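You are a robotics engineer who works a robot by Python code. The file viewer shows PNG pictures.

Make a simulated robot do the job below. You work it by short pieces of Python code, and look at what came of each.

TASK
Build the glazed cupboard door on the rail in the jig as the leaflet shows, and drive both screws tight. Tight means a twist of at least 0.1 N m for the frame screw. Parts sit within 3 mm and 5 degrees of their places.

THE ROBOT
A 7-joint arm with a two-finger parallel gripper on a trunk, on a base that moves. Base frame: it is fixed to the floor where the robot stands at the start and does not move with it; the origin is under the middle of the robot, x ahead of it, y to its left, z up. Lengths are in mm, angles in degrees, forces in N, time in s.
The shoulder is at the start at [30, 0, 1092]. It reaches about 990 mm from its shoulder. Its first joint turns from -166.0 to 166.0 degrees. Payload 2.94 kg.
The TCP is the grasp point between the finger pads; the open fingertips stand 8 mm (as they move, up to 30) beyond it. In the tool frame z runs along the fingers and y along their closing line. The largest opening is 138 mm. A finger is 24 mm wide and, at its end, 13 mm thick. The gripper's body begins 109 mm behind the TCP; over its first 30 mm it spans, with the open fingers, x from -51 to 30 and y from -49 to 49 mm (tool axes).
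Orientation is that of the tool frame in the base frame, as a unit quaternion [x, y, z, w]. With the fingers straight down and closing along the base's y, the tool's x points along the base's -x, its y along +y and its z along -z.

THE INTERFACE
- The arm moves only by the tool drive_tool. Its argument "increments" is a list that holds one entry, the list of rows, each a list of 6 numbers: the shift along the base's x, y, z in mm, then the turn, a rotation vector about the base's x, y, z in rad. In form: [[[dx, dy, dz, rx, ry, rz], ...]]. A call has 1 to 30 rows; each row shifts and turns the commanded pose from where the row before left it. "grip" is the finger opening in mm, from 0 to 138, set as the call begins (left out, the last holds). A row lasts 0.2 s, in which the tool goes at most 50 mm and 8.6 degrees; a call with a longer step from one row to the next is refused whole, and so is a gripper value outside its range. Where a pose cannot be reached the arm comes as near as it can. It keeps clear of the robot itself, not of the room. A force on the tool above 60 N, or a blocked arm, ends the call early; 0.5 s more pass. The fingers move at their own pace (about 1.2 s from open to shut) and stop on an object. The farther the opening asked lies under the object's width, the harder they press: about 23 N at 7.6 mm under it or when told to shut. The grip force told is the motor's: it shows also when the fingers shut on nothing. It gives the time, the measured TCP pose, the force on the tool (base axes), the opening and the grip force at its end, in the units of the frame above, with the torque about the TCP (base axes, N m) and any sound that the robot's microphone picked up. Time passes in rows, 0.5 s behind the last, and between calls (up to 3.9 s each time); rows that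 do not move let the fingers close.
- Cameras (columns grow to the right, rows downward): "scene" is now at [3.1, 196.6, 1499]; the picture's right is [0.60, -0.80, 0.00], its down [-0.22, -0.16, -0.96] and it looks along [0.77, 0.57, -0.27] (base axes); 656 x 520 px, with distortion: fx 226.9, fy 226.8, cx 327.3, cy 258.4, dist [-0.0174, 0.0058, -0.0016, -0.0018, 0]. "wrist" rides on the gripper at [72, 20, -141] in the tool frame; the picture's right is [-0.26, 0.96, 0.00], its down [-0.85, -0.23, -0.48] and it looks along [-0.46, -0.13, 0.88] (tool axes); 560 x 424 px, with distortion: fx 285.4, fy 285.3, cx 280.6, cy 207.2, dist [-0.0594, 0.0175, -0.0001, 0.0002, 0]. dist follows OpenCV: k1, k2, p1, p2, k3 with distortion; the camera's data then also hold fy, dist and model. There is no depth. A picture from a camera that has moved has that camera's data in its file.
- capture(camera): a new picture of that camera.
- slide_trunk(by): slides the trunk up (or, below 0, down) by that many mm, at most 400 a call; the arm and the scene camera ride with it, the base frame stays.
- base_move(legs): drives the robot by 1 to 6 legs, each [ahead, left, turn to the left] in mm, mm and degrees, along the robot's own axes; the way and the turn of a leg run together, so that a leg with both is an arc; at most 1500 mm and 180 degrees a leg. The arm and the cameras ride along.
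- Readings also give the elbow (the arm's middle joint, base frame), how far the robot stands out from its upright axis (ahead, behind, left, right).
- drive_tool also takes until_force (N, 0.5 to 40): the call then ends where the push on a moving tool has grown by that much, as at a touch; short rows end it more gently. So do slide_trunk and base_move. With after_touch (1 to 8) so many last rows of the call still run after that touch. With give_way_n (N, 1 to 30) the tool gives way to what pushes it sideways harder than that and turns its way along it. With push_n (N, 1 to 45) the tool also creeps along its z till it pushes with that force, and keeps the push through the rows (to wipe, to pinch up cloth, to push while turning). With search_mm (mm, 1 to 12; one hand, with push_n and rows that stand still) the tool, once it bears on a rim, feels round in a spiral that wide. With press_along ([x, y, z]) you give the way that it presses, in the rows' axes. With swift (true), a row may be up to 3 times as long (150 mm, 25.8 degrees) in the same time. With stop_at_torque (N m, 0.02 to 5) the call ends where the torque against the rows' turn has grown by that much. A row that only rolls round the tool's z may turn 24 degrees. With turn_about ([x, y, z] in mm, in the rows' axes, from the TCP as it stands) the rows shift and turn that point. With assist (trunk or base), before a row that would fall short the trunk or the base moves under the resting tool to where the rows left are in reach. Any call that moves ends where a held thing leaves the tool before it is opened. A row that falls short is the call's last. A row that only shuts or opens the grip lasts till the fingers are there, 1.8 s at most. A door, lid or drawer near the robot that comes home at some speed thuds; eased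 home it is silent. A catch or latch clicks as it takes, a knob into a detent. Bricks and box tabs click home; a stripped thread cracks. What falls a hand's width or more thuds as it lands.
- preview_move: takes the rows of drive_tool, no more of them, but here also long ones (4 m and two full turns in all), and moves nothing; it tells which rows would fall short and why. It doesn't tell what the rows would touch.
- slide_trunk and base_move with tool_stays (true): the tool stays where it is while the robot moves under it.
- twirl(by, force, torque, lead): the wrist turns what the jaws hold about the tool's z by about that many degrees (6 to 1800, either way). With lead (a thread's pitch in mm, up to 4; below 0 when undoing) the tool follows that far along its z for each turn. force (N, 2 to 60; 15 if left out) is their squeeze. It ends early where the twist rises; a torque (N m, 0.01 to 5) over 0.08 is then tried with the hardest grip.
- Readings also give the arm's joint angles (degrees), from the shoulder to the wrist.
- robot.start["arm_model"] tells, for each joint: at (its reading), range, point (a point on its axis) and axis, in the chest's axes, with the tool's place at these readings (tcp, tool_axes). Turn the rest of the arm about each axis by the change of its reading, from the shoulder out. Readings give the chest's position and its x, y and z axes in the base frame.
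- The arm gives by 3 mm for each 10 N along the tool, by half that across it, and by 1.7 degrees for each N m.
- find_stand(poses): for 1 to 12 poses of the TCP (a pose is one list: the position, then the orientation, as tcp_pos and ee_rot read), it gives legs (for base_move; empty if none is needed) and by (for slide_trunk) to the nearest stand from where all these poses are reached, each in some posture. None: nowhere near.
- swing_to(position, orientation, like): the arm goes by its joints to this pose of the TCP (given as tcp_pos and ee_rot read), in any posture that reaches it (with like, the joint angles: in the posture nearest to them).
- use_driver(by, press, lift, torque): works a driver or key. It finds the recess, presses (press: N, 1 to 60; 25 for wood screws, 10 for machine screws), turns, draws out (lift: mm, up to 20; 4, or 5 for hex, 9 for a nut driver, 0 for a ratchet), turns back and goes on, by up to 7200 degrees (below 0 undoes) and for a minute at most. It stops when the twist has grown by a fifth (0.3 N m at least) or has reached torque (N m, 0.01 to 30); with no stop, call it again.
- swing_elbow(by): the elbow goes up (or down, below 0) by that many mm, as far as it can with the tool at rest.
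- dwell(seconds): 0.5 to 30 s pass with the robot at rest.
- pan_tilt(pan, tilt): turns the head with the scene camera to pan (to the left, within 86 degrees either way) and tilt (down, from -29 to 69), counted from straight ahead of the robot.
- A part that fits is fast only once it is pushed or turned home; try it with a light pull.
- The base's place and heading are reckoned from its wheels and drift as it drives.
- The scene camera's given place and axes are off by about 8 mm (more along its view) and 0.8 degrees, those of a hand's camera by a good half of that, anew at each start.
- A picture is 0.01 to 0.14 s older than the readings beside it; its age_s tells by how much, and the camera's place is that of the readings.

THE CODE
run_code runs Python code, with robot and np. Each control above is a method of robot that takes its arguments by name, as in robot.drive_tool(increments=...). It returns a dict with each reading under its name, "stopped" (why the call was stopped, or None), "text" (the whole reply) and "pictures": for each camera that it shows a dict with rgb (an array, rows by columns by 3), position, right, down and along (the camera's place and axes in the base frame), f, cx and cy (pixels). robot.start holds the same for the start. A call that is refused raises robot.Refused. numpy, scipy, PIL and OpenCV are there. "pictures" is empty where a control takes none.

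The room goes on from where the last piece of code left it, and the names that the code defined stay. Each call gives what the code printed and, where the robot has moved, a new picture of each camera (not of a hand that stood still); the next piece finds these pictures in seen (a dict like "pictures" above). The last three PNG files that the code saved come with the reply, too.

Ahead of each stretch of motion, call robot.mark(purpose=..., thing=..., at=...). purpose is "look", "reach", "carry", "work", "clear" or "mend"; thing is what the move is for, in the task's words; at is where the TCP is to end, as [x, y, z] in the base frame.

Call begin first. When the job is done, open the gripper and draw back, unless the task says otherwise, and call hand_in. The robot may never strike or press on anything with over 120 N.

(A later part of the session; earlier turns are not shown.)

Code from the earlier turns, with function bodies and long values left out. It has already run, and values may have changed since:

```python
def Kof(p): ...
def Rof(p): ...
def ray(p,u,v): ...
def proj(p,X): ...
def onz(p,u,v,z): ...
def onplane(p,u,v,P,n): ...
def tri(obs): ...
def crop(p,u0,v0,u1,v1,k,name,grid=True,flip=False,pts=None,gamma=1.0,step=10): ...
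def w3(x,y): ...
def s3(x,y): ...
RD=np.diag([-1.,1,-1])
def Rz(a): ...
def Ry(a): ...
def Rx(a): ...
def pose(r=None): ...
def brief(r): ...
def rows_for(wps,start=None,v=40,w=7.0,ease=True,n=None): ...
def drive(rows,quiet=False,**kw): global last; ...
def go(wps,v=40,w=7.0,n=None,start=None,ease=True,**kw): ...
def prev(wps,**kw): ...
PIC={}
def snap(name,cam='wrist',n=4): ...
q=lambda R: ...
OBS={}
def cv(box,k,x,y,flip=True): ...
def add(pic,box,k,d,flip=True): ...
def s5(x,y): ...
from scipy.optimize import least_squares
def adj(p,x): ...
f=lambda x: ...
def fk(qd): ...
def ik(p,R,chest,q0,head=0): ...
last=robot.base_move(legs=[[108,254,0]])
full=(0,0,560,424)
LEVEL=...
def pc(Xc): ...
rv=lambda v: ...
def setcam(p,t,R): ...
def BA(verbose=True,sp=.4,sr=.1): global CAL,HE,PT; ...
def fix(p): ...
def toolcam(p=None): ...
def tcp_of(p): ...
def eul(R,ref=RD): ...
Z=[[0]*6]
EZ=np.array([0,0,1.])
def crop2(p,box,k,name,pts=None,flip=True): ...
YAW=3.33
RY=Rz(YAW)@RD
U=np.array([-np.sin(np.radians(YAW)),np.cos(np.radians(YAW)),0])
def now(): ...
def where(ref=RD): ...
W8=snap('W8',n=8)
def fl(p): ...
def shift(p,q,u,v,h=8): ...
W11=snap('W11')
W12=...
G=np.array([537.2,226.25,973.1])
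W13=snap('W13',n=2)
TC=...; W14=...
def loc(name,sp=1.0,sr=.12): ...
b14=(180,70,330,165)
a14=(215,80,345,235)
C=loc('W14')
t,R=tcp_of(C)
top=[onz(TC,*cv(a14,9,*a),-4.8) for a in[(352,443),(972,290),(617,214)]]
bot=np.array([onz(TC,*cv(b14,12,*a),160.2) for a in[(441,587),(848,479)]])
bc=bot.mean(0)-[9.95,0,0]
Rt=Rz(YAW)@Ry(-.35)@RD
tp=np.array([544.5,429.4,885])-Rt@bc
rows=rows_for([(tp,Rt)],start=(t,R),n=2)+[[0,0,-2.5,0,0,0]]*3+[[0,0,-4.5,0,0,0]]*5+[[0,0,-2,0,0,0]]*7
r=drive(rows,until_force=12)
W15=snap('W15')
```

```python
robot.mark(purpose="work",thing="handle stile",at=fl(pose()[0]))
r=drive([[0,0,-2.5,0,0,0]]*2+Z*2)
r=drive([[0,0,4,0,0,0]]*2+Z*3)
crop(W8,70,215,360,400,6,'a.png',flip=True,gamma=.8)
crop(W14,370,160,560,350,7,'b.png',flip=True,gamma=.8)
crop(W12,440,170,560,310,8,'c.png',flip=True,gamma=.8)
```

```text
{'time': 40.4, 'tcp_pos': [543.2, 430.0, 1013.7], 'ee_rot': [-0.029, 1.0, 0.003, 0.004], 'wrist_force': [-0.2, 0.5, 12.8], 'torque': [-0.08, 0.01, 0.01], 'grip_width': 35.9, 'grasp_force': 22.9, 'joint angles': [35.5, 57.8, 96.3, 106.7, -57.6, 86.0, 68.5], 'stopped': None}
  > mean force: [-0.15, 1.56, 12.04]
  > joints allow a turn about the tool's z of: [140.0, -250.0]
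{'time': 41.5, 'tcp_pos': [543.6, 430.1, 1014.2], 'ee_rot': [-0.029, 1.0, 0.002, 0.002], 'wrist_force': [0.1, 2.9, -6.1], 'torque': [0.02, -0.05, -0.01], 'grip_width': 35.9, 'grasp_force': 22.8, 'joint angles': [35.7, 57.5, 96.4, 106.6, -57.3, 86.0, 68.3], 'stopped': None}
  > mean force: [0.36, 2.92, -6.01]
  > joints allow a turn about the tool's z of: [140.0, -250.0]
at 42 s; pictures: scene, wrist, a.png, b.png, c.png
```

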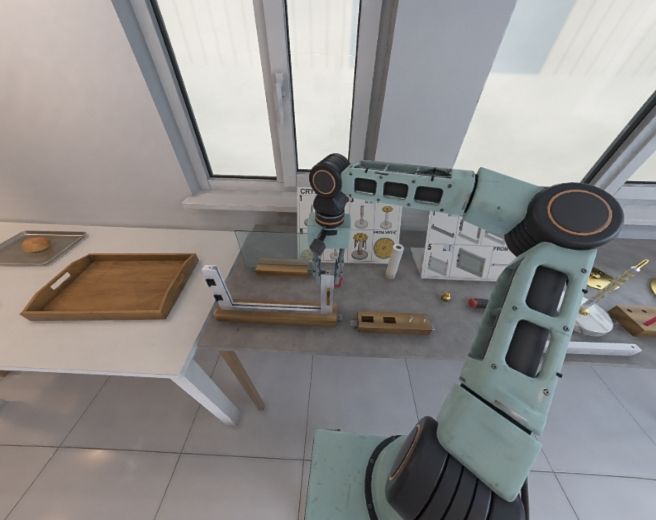

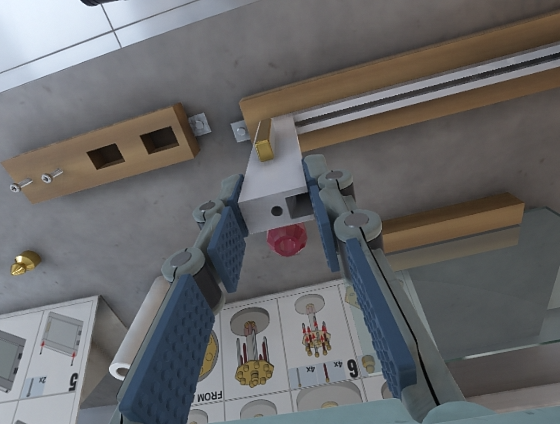

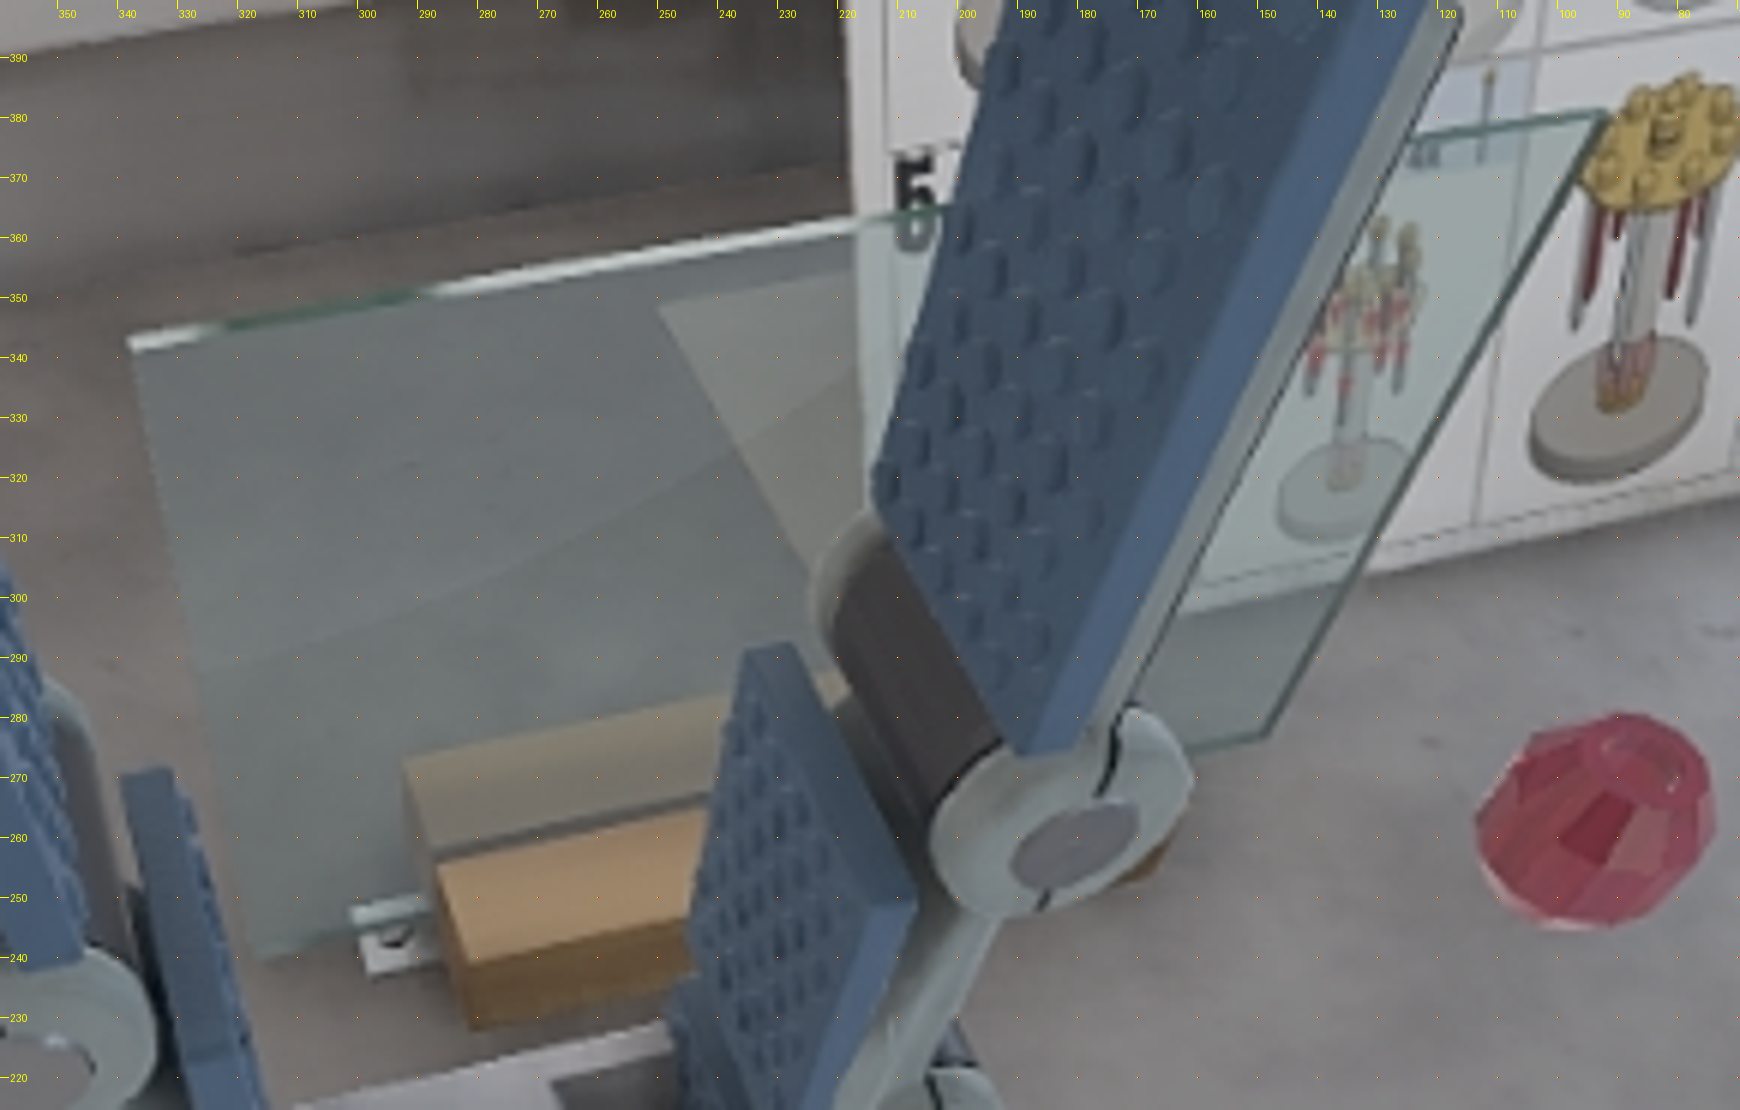

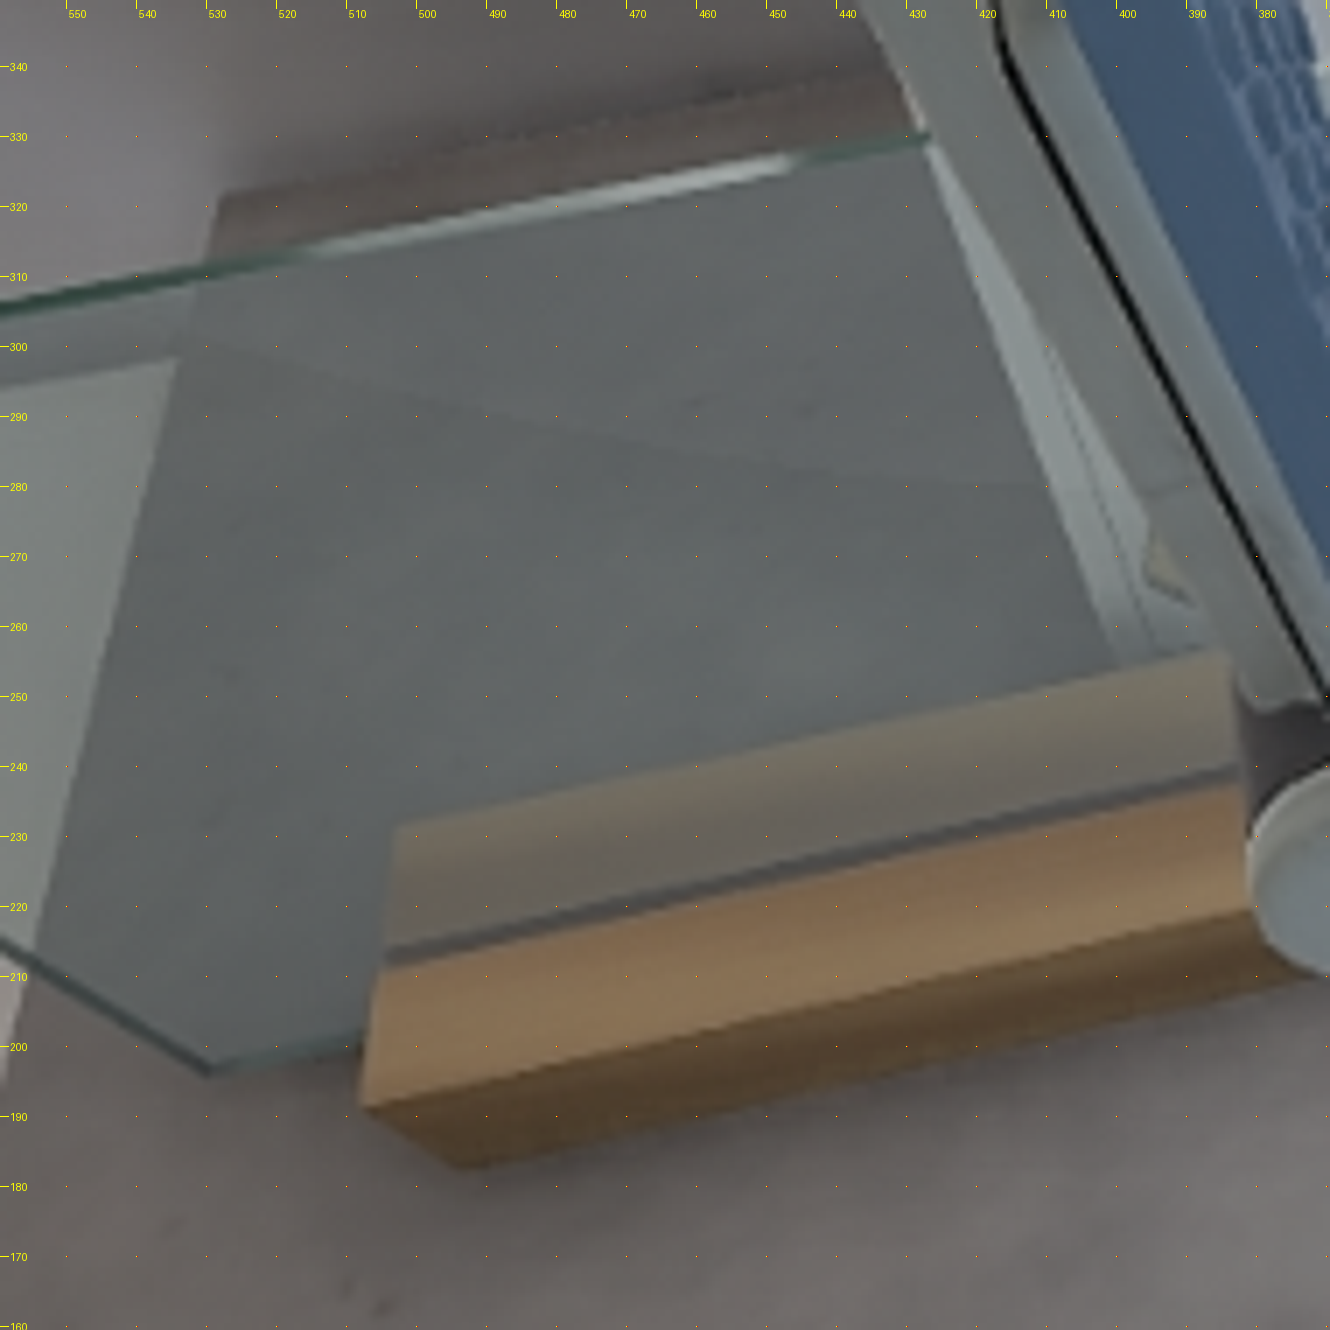

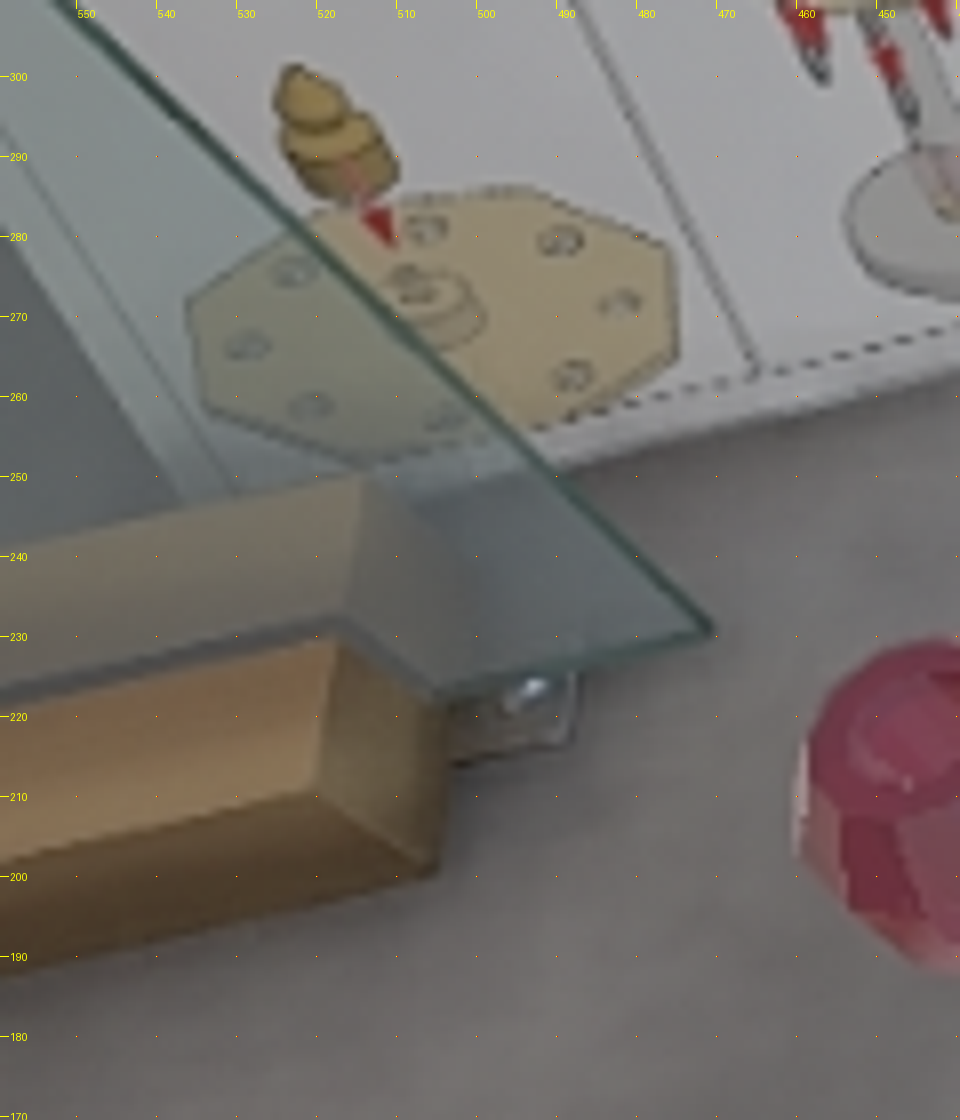

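```python
add('W8',(70,215,360,400),6,dict(gTL=(128,345),gTR=(1604,113),gBR=(1268,737),gBL=(256,958),grTFL=(467,964),grBFL=(471,1033),grTBL=(402,764)))
add('W14',(370,160,560,350),7,dict(gBL=(209,1071),grTFL=(358,1105),grBFL=(458,1172),grTBL=(396,826),grTBR=(1226,646)))
add('W12',(440,170,560,310),8,dict(gBR=(711,629),grTFR=(316,790),grBFR=(436,874),grTBR=(363,471)))
LEVEL[1]+=['grBFL'];LEVEL+=[['gTL','gTR'],['gBL','gBR'],['grTFL','grTFR','grTBL','grTBR']]
OBS['jTab'].pop('W1')
BA(False,sp=1.0,sr=.12)
for n in ['gTR','gBR','gBL','grTFL','grTFR','grTBL','grTBR','grBFR','railFR','railBR','railFL']: print(n,PT[n])
gTL=onz(CAL['W8'],*OBS['gTL']['W8'],PT['gTR'][2]);print(gTL,np.linalg.norm(gTL-PT['gTR']),np.linalg.norm(PT['gBL']-PT['gBR']))
for d in (gTL-PT['gTR'],PT['gBL']-PT['gBR'],PT['grTFL']-PT['grTFR']): print(np.degrees(np.arctan2(-d[0],d[1])))
GC=(gTL+PT['gTR'])/2;print(GC);print(last['text'])
RX=Rz(90+YAW)@RD;p=pose()[0]
prev([(p+[0,0,45],RY),(np.r_[GC[:2],1050],RX),(np.r_[GC[:2],990],RX)])
```

```text
he [ 2.06 -0.89 10.12 -0.64  0.08 -0.1 ] sd [0.28 1.72 2.38 0.17 0.09 0.08] g [[ 2.04  3.45 -0.29]] fw 11.61 {49.3: [0.1, 24.5], 63.7: [0.0, 23.9], 138: [-0.5, 3.9]} rms 0.61
{('jTab', 'W14'): [0.8, -0.6], ('grTBR', 'W14'): [-11.7, 1.8]}
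gTR [753.17 473.89 992.2 ]
gBR [751.79 473.28 810.33]
gBL [733.35 773.36 810.23]
grTFL [703.51 721.98 832.16]
grTFR [715.12 522.95 832.07]
grTBL [772.7  725.88 832.15]
grTBR [784.51 528.4  831.96]
grBFR [714.95 522.84 802.79]
railFR [535.72 411.09 849.73]
railBR [555.79 412.32 849.52]
railFL [514.54 770.52 849.6 ]
[735.1  775.25 992.2 ] 301.8914567852098 300.6452863496703
3.430454702707104
3.516189778334495
3.3390598624534835
[744.14 624.57 992.2 ]
time: 41.5
tcp_pos: [543.6, 430.1, 1014.2]
ee_rot: [-0.029, 1.0, 0.002, 0.002]
wrist_force: [0.1, 2.9, -6.1]
mean force: [0.36, 2.92, -6.01]
torque: [0.02, -0.05, -0.01]
grip_width: 35.9
grasp_force: 22.8
joint angles: [35.7, 57.5, 96.4, 106.6, -57.3, 86.0, 68.3]
elbow: [404.3, 104.8, 1288.5]
joints allow a turn about the tool's z of: [140.0, -250.0]
trunk travel left (down, up): [-313.0, 140.0]
robot x, y, heading: [109.8, 257.1, 0.0]
stands out: [485.0, 283.0, 283.0, 283.0]
chest position: [110.8, 254.0, 1094.3]
chest axes: [[1.0, -0.0018, -0.0004], [0.0018, 1.0, -0.0006], [0.0004, 0.0006, 1.0]]
head pan, tilt: [5.1, 42.1]
would fall short: row 14, 15 (row 14: the arm is stretched; short by 14.0 mm and 4.0 degrees; the last pose is in reach with the trunk moved by 100.0 mm; with assist the robot looks for a place from which the rows are in reach)
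at 42 s; pictures: scene, wrist
```

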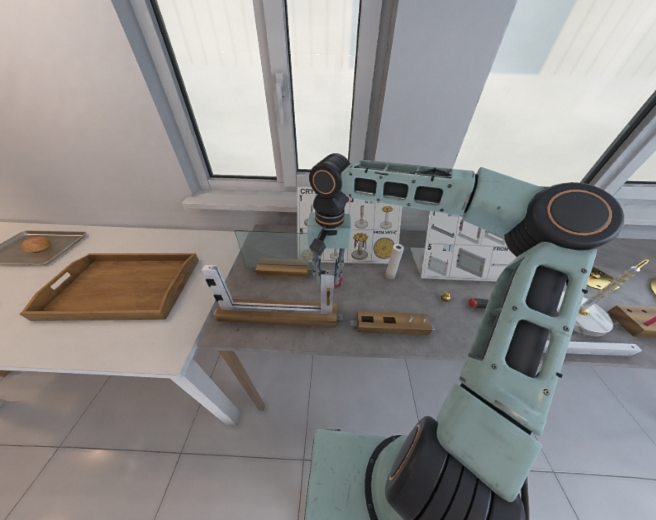

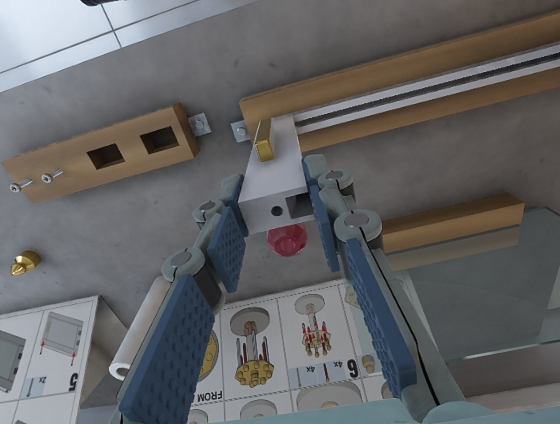

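```python
OBS['grTBR'].pop('W14')
robot.mark(purpose="clear",thing="handle stile",at=fl(pose()[0]+[0,0,125]))
r=drive([[0,0,-3.5,0,0,0]]);r=drive(Z,grip=48)
W16=snap('W16')
if r['grip_width']>42:
    last=robot.slide_trunk(by=125);brief(last)
    W17=snap('W17');t,R=where()
    RG=Rz(YAW)@Rx(15)@Rz(90)@RD
    GP=GC-U*2.6-EZ*4
    print(RG)
    prev([(GP+[0,0,45],RG),(GP,RG)],start=(t,R))
    crop(W17,0,0,560,424,3,'w.png',grid=False,flip=True,gamma=.8)
```

```text
{'time': 42.0, 'tcp_pos': [543.4, 430.0, 1013.7], 'ee_rot': [-0.029, 1.0, 0.003, 0.002], 'wrist_force': [0.4, 2.4, 0.8], 'torque': [-0.02, -0.04, 0.0], 'grip_width': 35.9, 'grasp_force': 23.0, 'joint angles': [35.6, 57.5, 96.2, 106.7, -57.3, 85.8, 68.3], 'stopped': None}
  > joints allow a turn about the tool's z of: [140.0, -250.0]
{'time': 42.5, 'tcp_pos': [543.3, 428.7, 1011.2], 'ee_rot': [-0.029, 1.0, 0.003, 0.001], 'wrist_force': [0.6, 0.5, 0.6], 'torque': [-0.03, 0.0, 0.01], 'grip_width': 48.4, 'grasp_force': 0.0, 'joint angles': [35.8, 57.6, 96.2, 106.8, -57.4, 85.8, 68.2], 'stopped': None}
  > mean force: [-0.15, 1.26, 0.28]
  > joints allow a turn about the tool's z of: [140.0, -250.0]
{'time': 44.6, 'tcp_pos': [543.9, 429.4, 1136.4], 'ee_rot': [-0.03, 1.0, 0.003, 0.002], 'wrist_force': [0.4, -0.3, 0.9], 'torque': [0.02, 0.0, 0.01], 'grip_width': 48.4, 'grasp_force': 0.1, 'joint angles': [35.6, 58.0, 96.3, 106.8, -57.7, 86.0, 68.5], 'stopped': None}
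cam tcp [ 544.68  428.53 1137.56] [ 0.38 -0.22  3.44]
[[ 0.06 -1.   -0.02]
 [-0.96 -0.06  0.26]
 [-0.26  0.   -0.97]]
every row is in reach
at 45 s; pictures: scene, wrist, w.png
```

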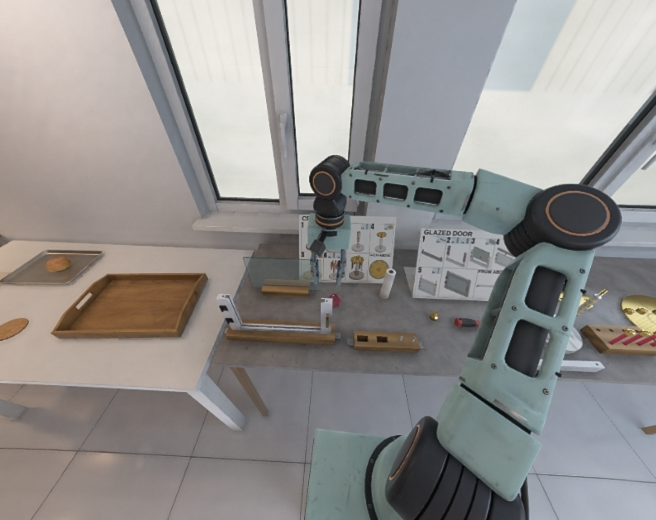

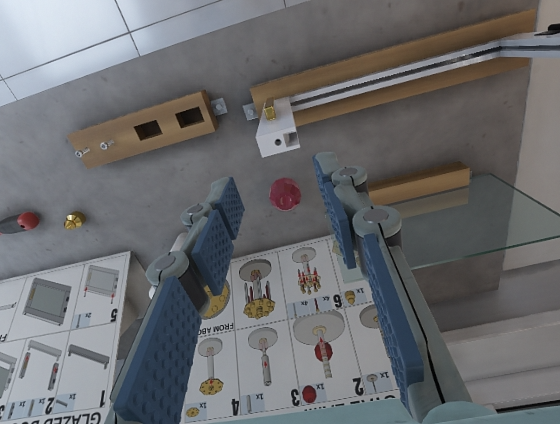

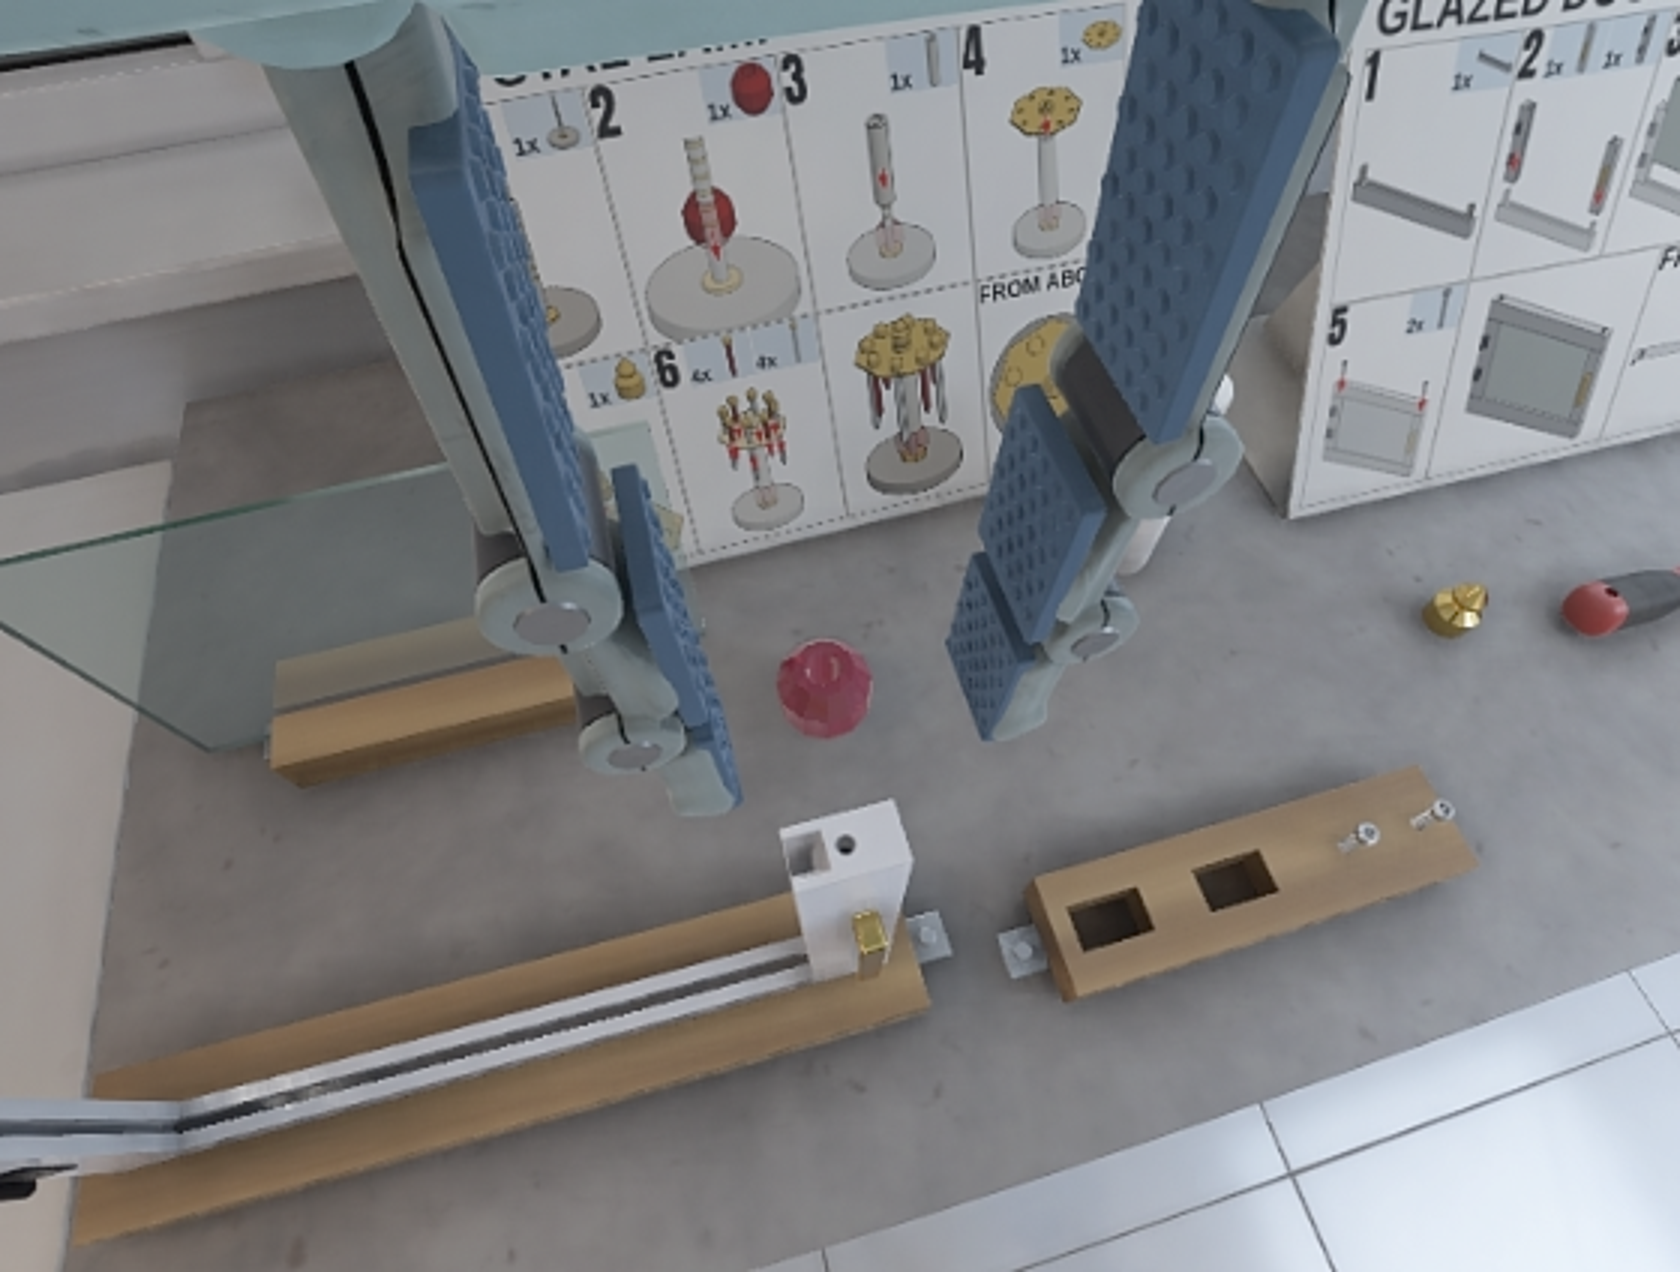

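```python
robot.mark(purpose="reach",thing="glass pane",at=fl(GP))
r=go([(GP+[0,0,42],RG)],start=(t,R),grip=30,w=7.8)
W18=snap('W18');where(RG)
crop(W18,0,0,560,424,3,'w.png',grid=False,flip=True,gamma=.8,pts=proj(fix(W18),[PT[n] for n in ['gBL','grTFL','grTFR','grTBL','grTBR','jTBL','jTFL','gBR']]+[gTL,GC]))
crop2(W17,(170,70,330,170),10,'a.png')
```

```text
{'time': 47.7, 'tcp_pos': [743.4, 621.9, 1030.8], 'ee_rot': [0.719, -0.683, -0.093, -0.09], 'wrist_force': [0.0, -0.1, 0.3], 'torque': [-0.01, -0.02, -0.02], 'grip_width': 30.3, 'grasp_force': 0.1, 'joint angles': [-3.6, 82.6, 88.8, 46.1, -73.8, 83.4, -43.4], 'stopped': None}
  > joints allow a turn about the tool's z of: [220.0, -130.0]
cam tcp [ 742.95  620.84 1030.85] [-0.12 -0.2  -0.34]
at 48 s; pictures: scene, wrist, w.png, a.png
```

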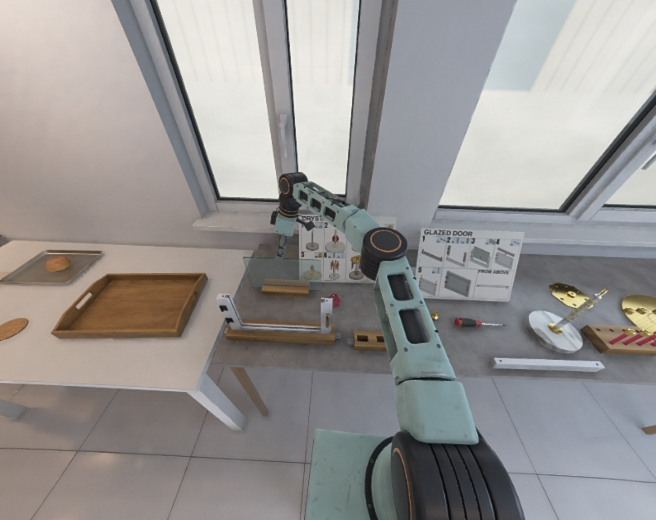

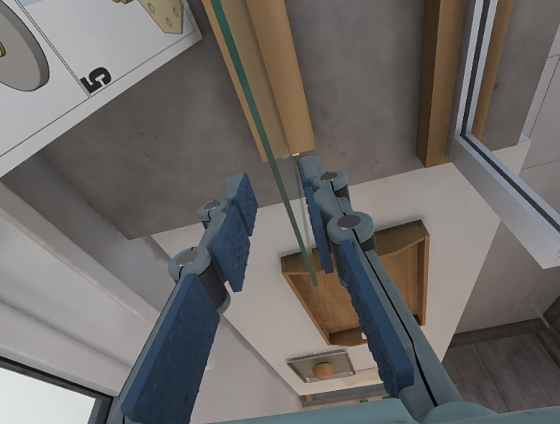

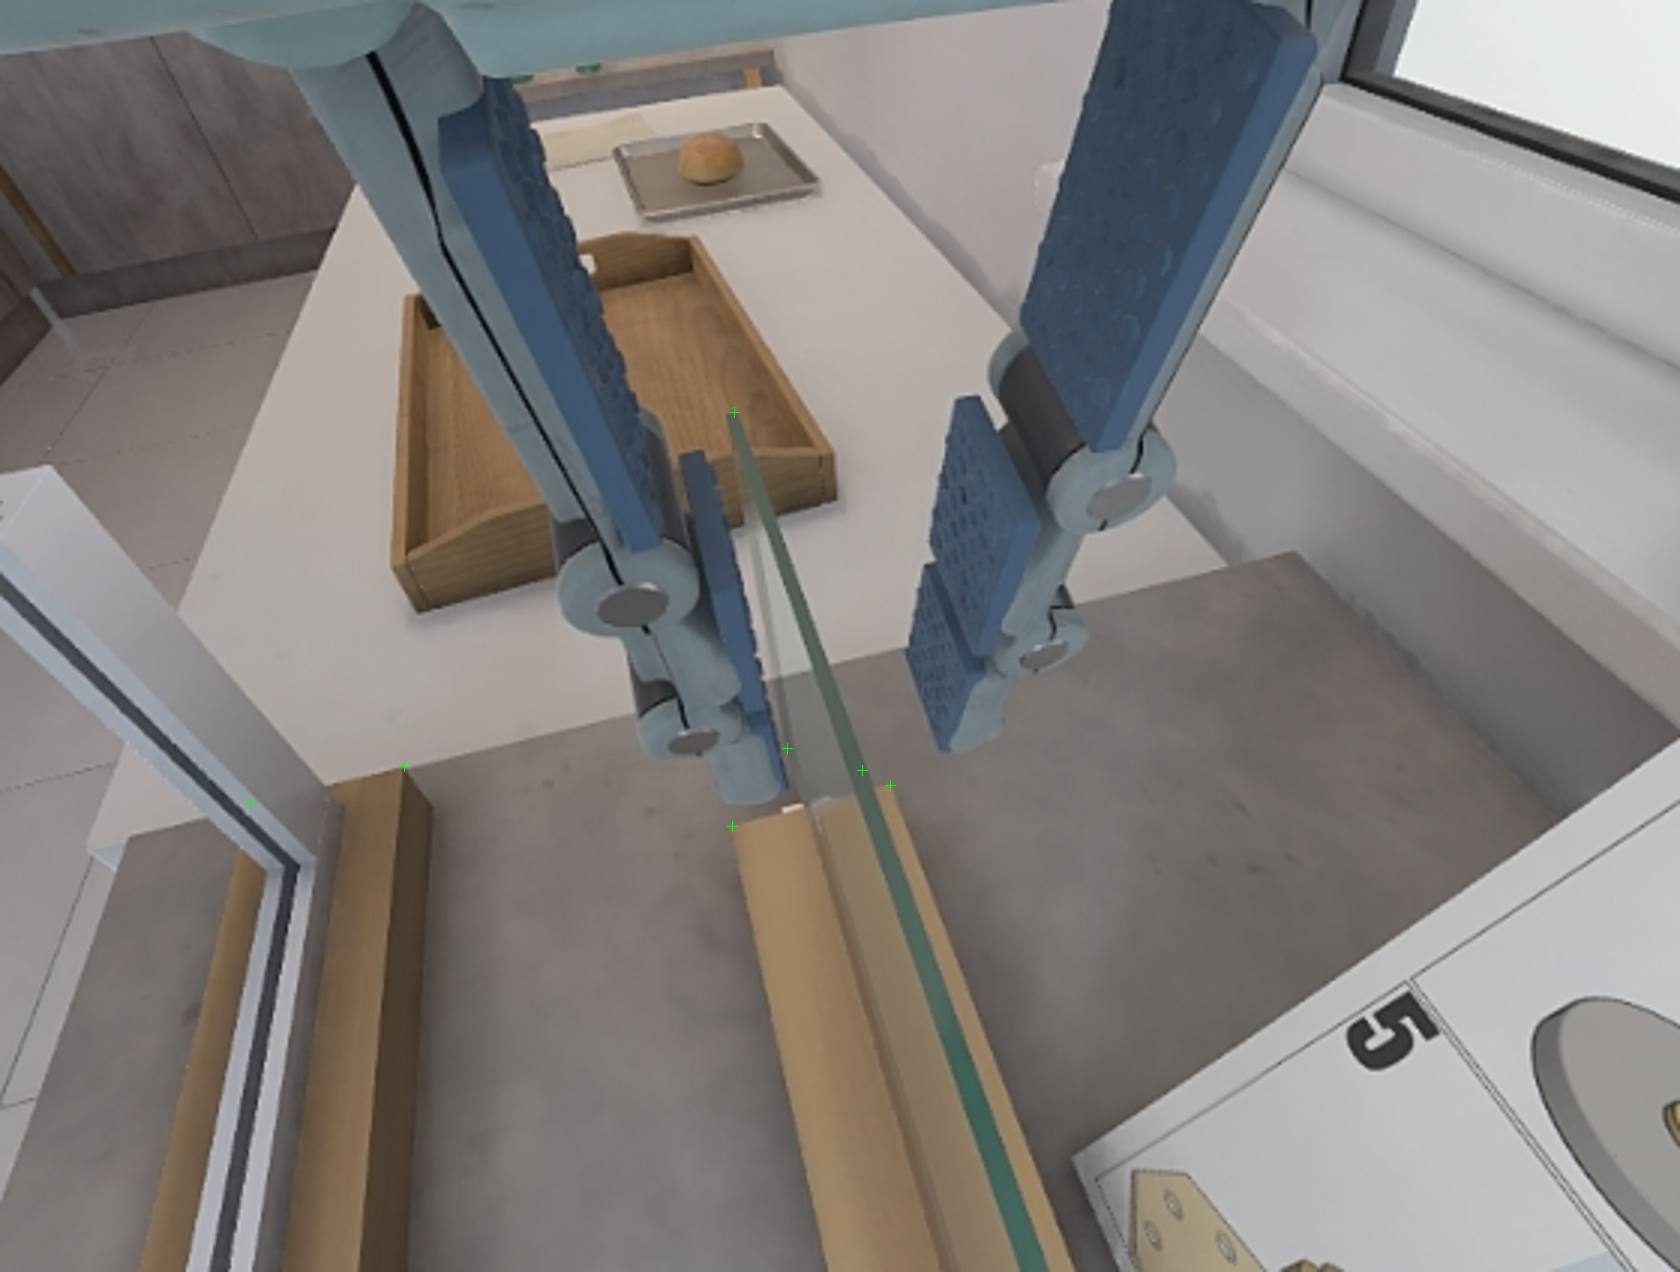

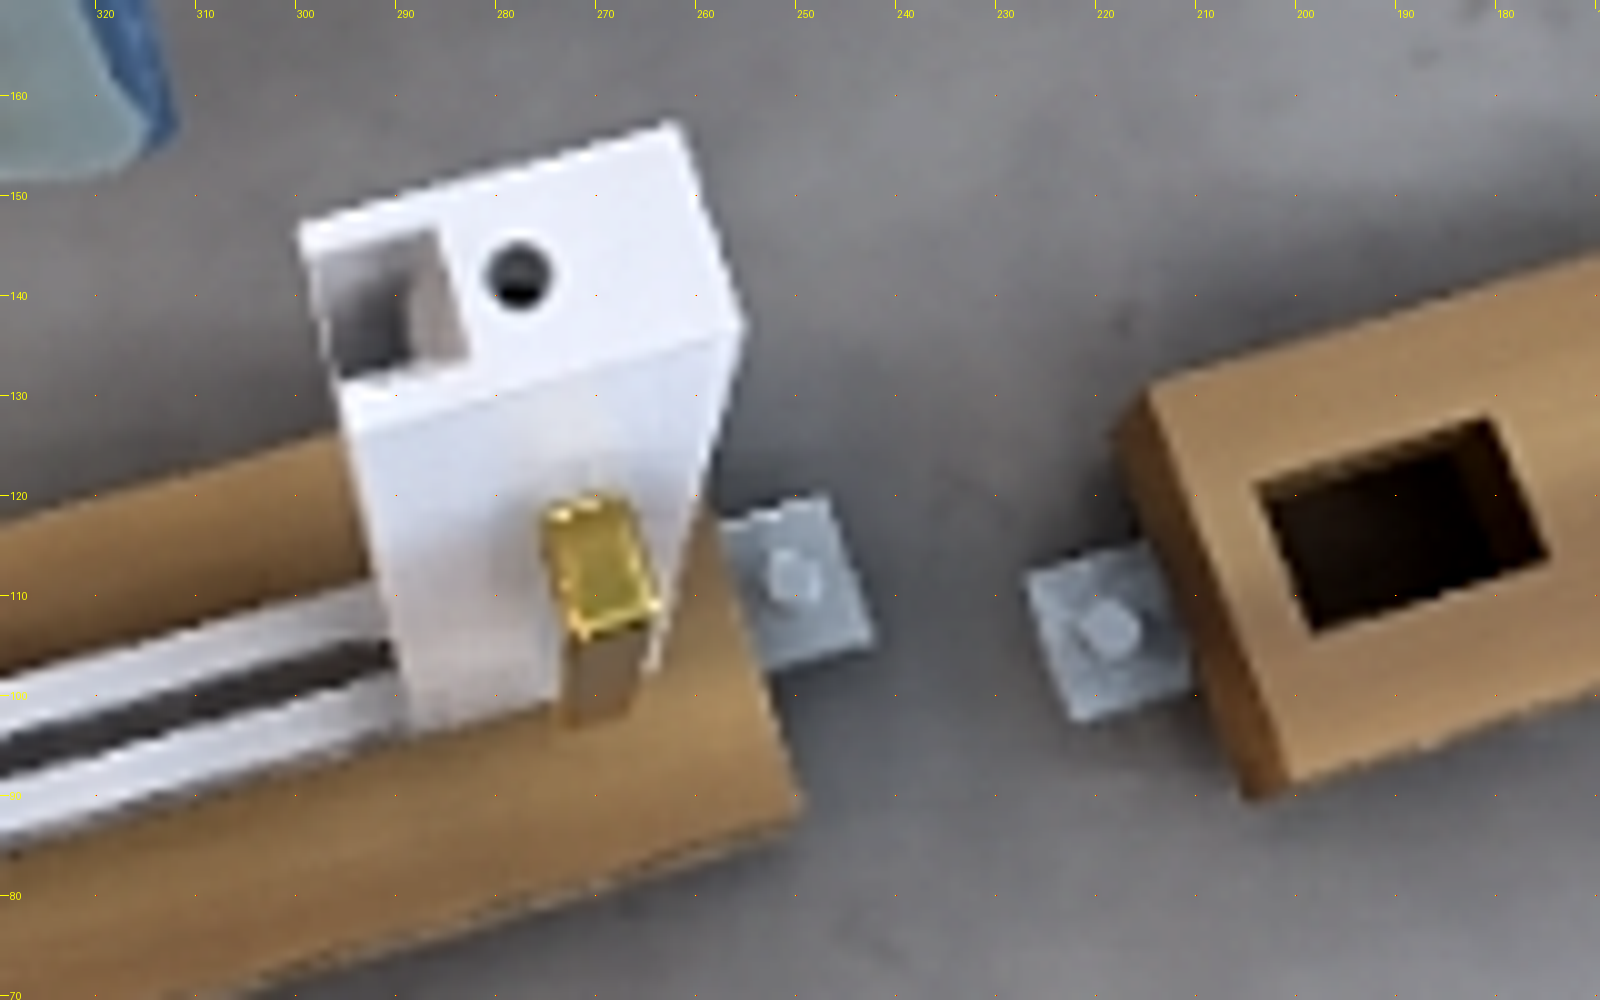

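```python
add('W17',(170,70,330,170),10,dict(RHole=(519,275),RBL=(295,223),RBR=(678,118),RFR=(750,330),RFL=(350,440),jTab=(795,575),rTab=(1111,628),rTBL=(1146,386),rTFL=(1291,784),rBFL=(1247,804),jTFR=(808,811)))
add('W17',full,3,dict(sc1=(1368,833),sc2=(1443,810),rTBR=(1420,766),rTFR=(1480,866),leafBL=(1288,519),grTFL=(272,768),grBFL=(298,788),gBL=(213,751),gTR=(646,421)))
crop(W18,240,135,340,300,8,'a.png',flip=True,gamma=.8)
crop(W18,405,105,560,280,7,'b.png',flip=True,gamma=.8)
crop(W11,215,75,350,235,8,'c.png',flip=True,gamma=.8)
```

```text
at 48 s; pictures: a.png, b.png, c.png
```

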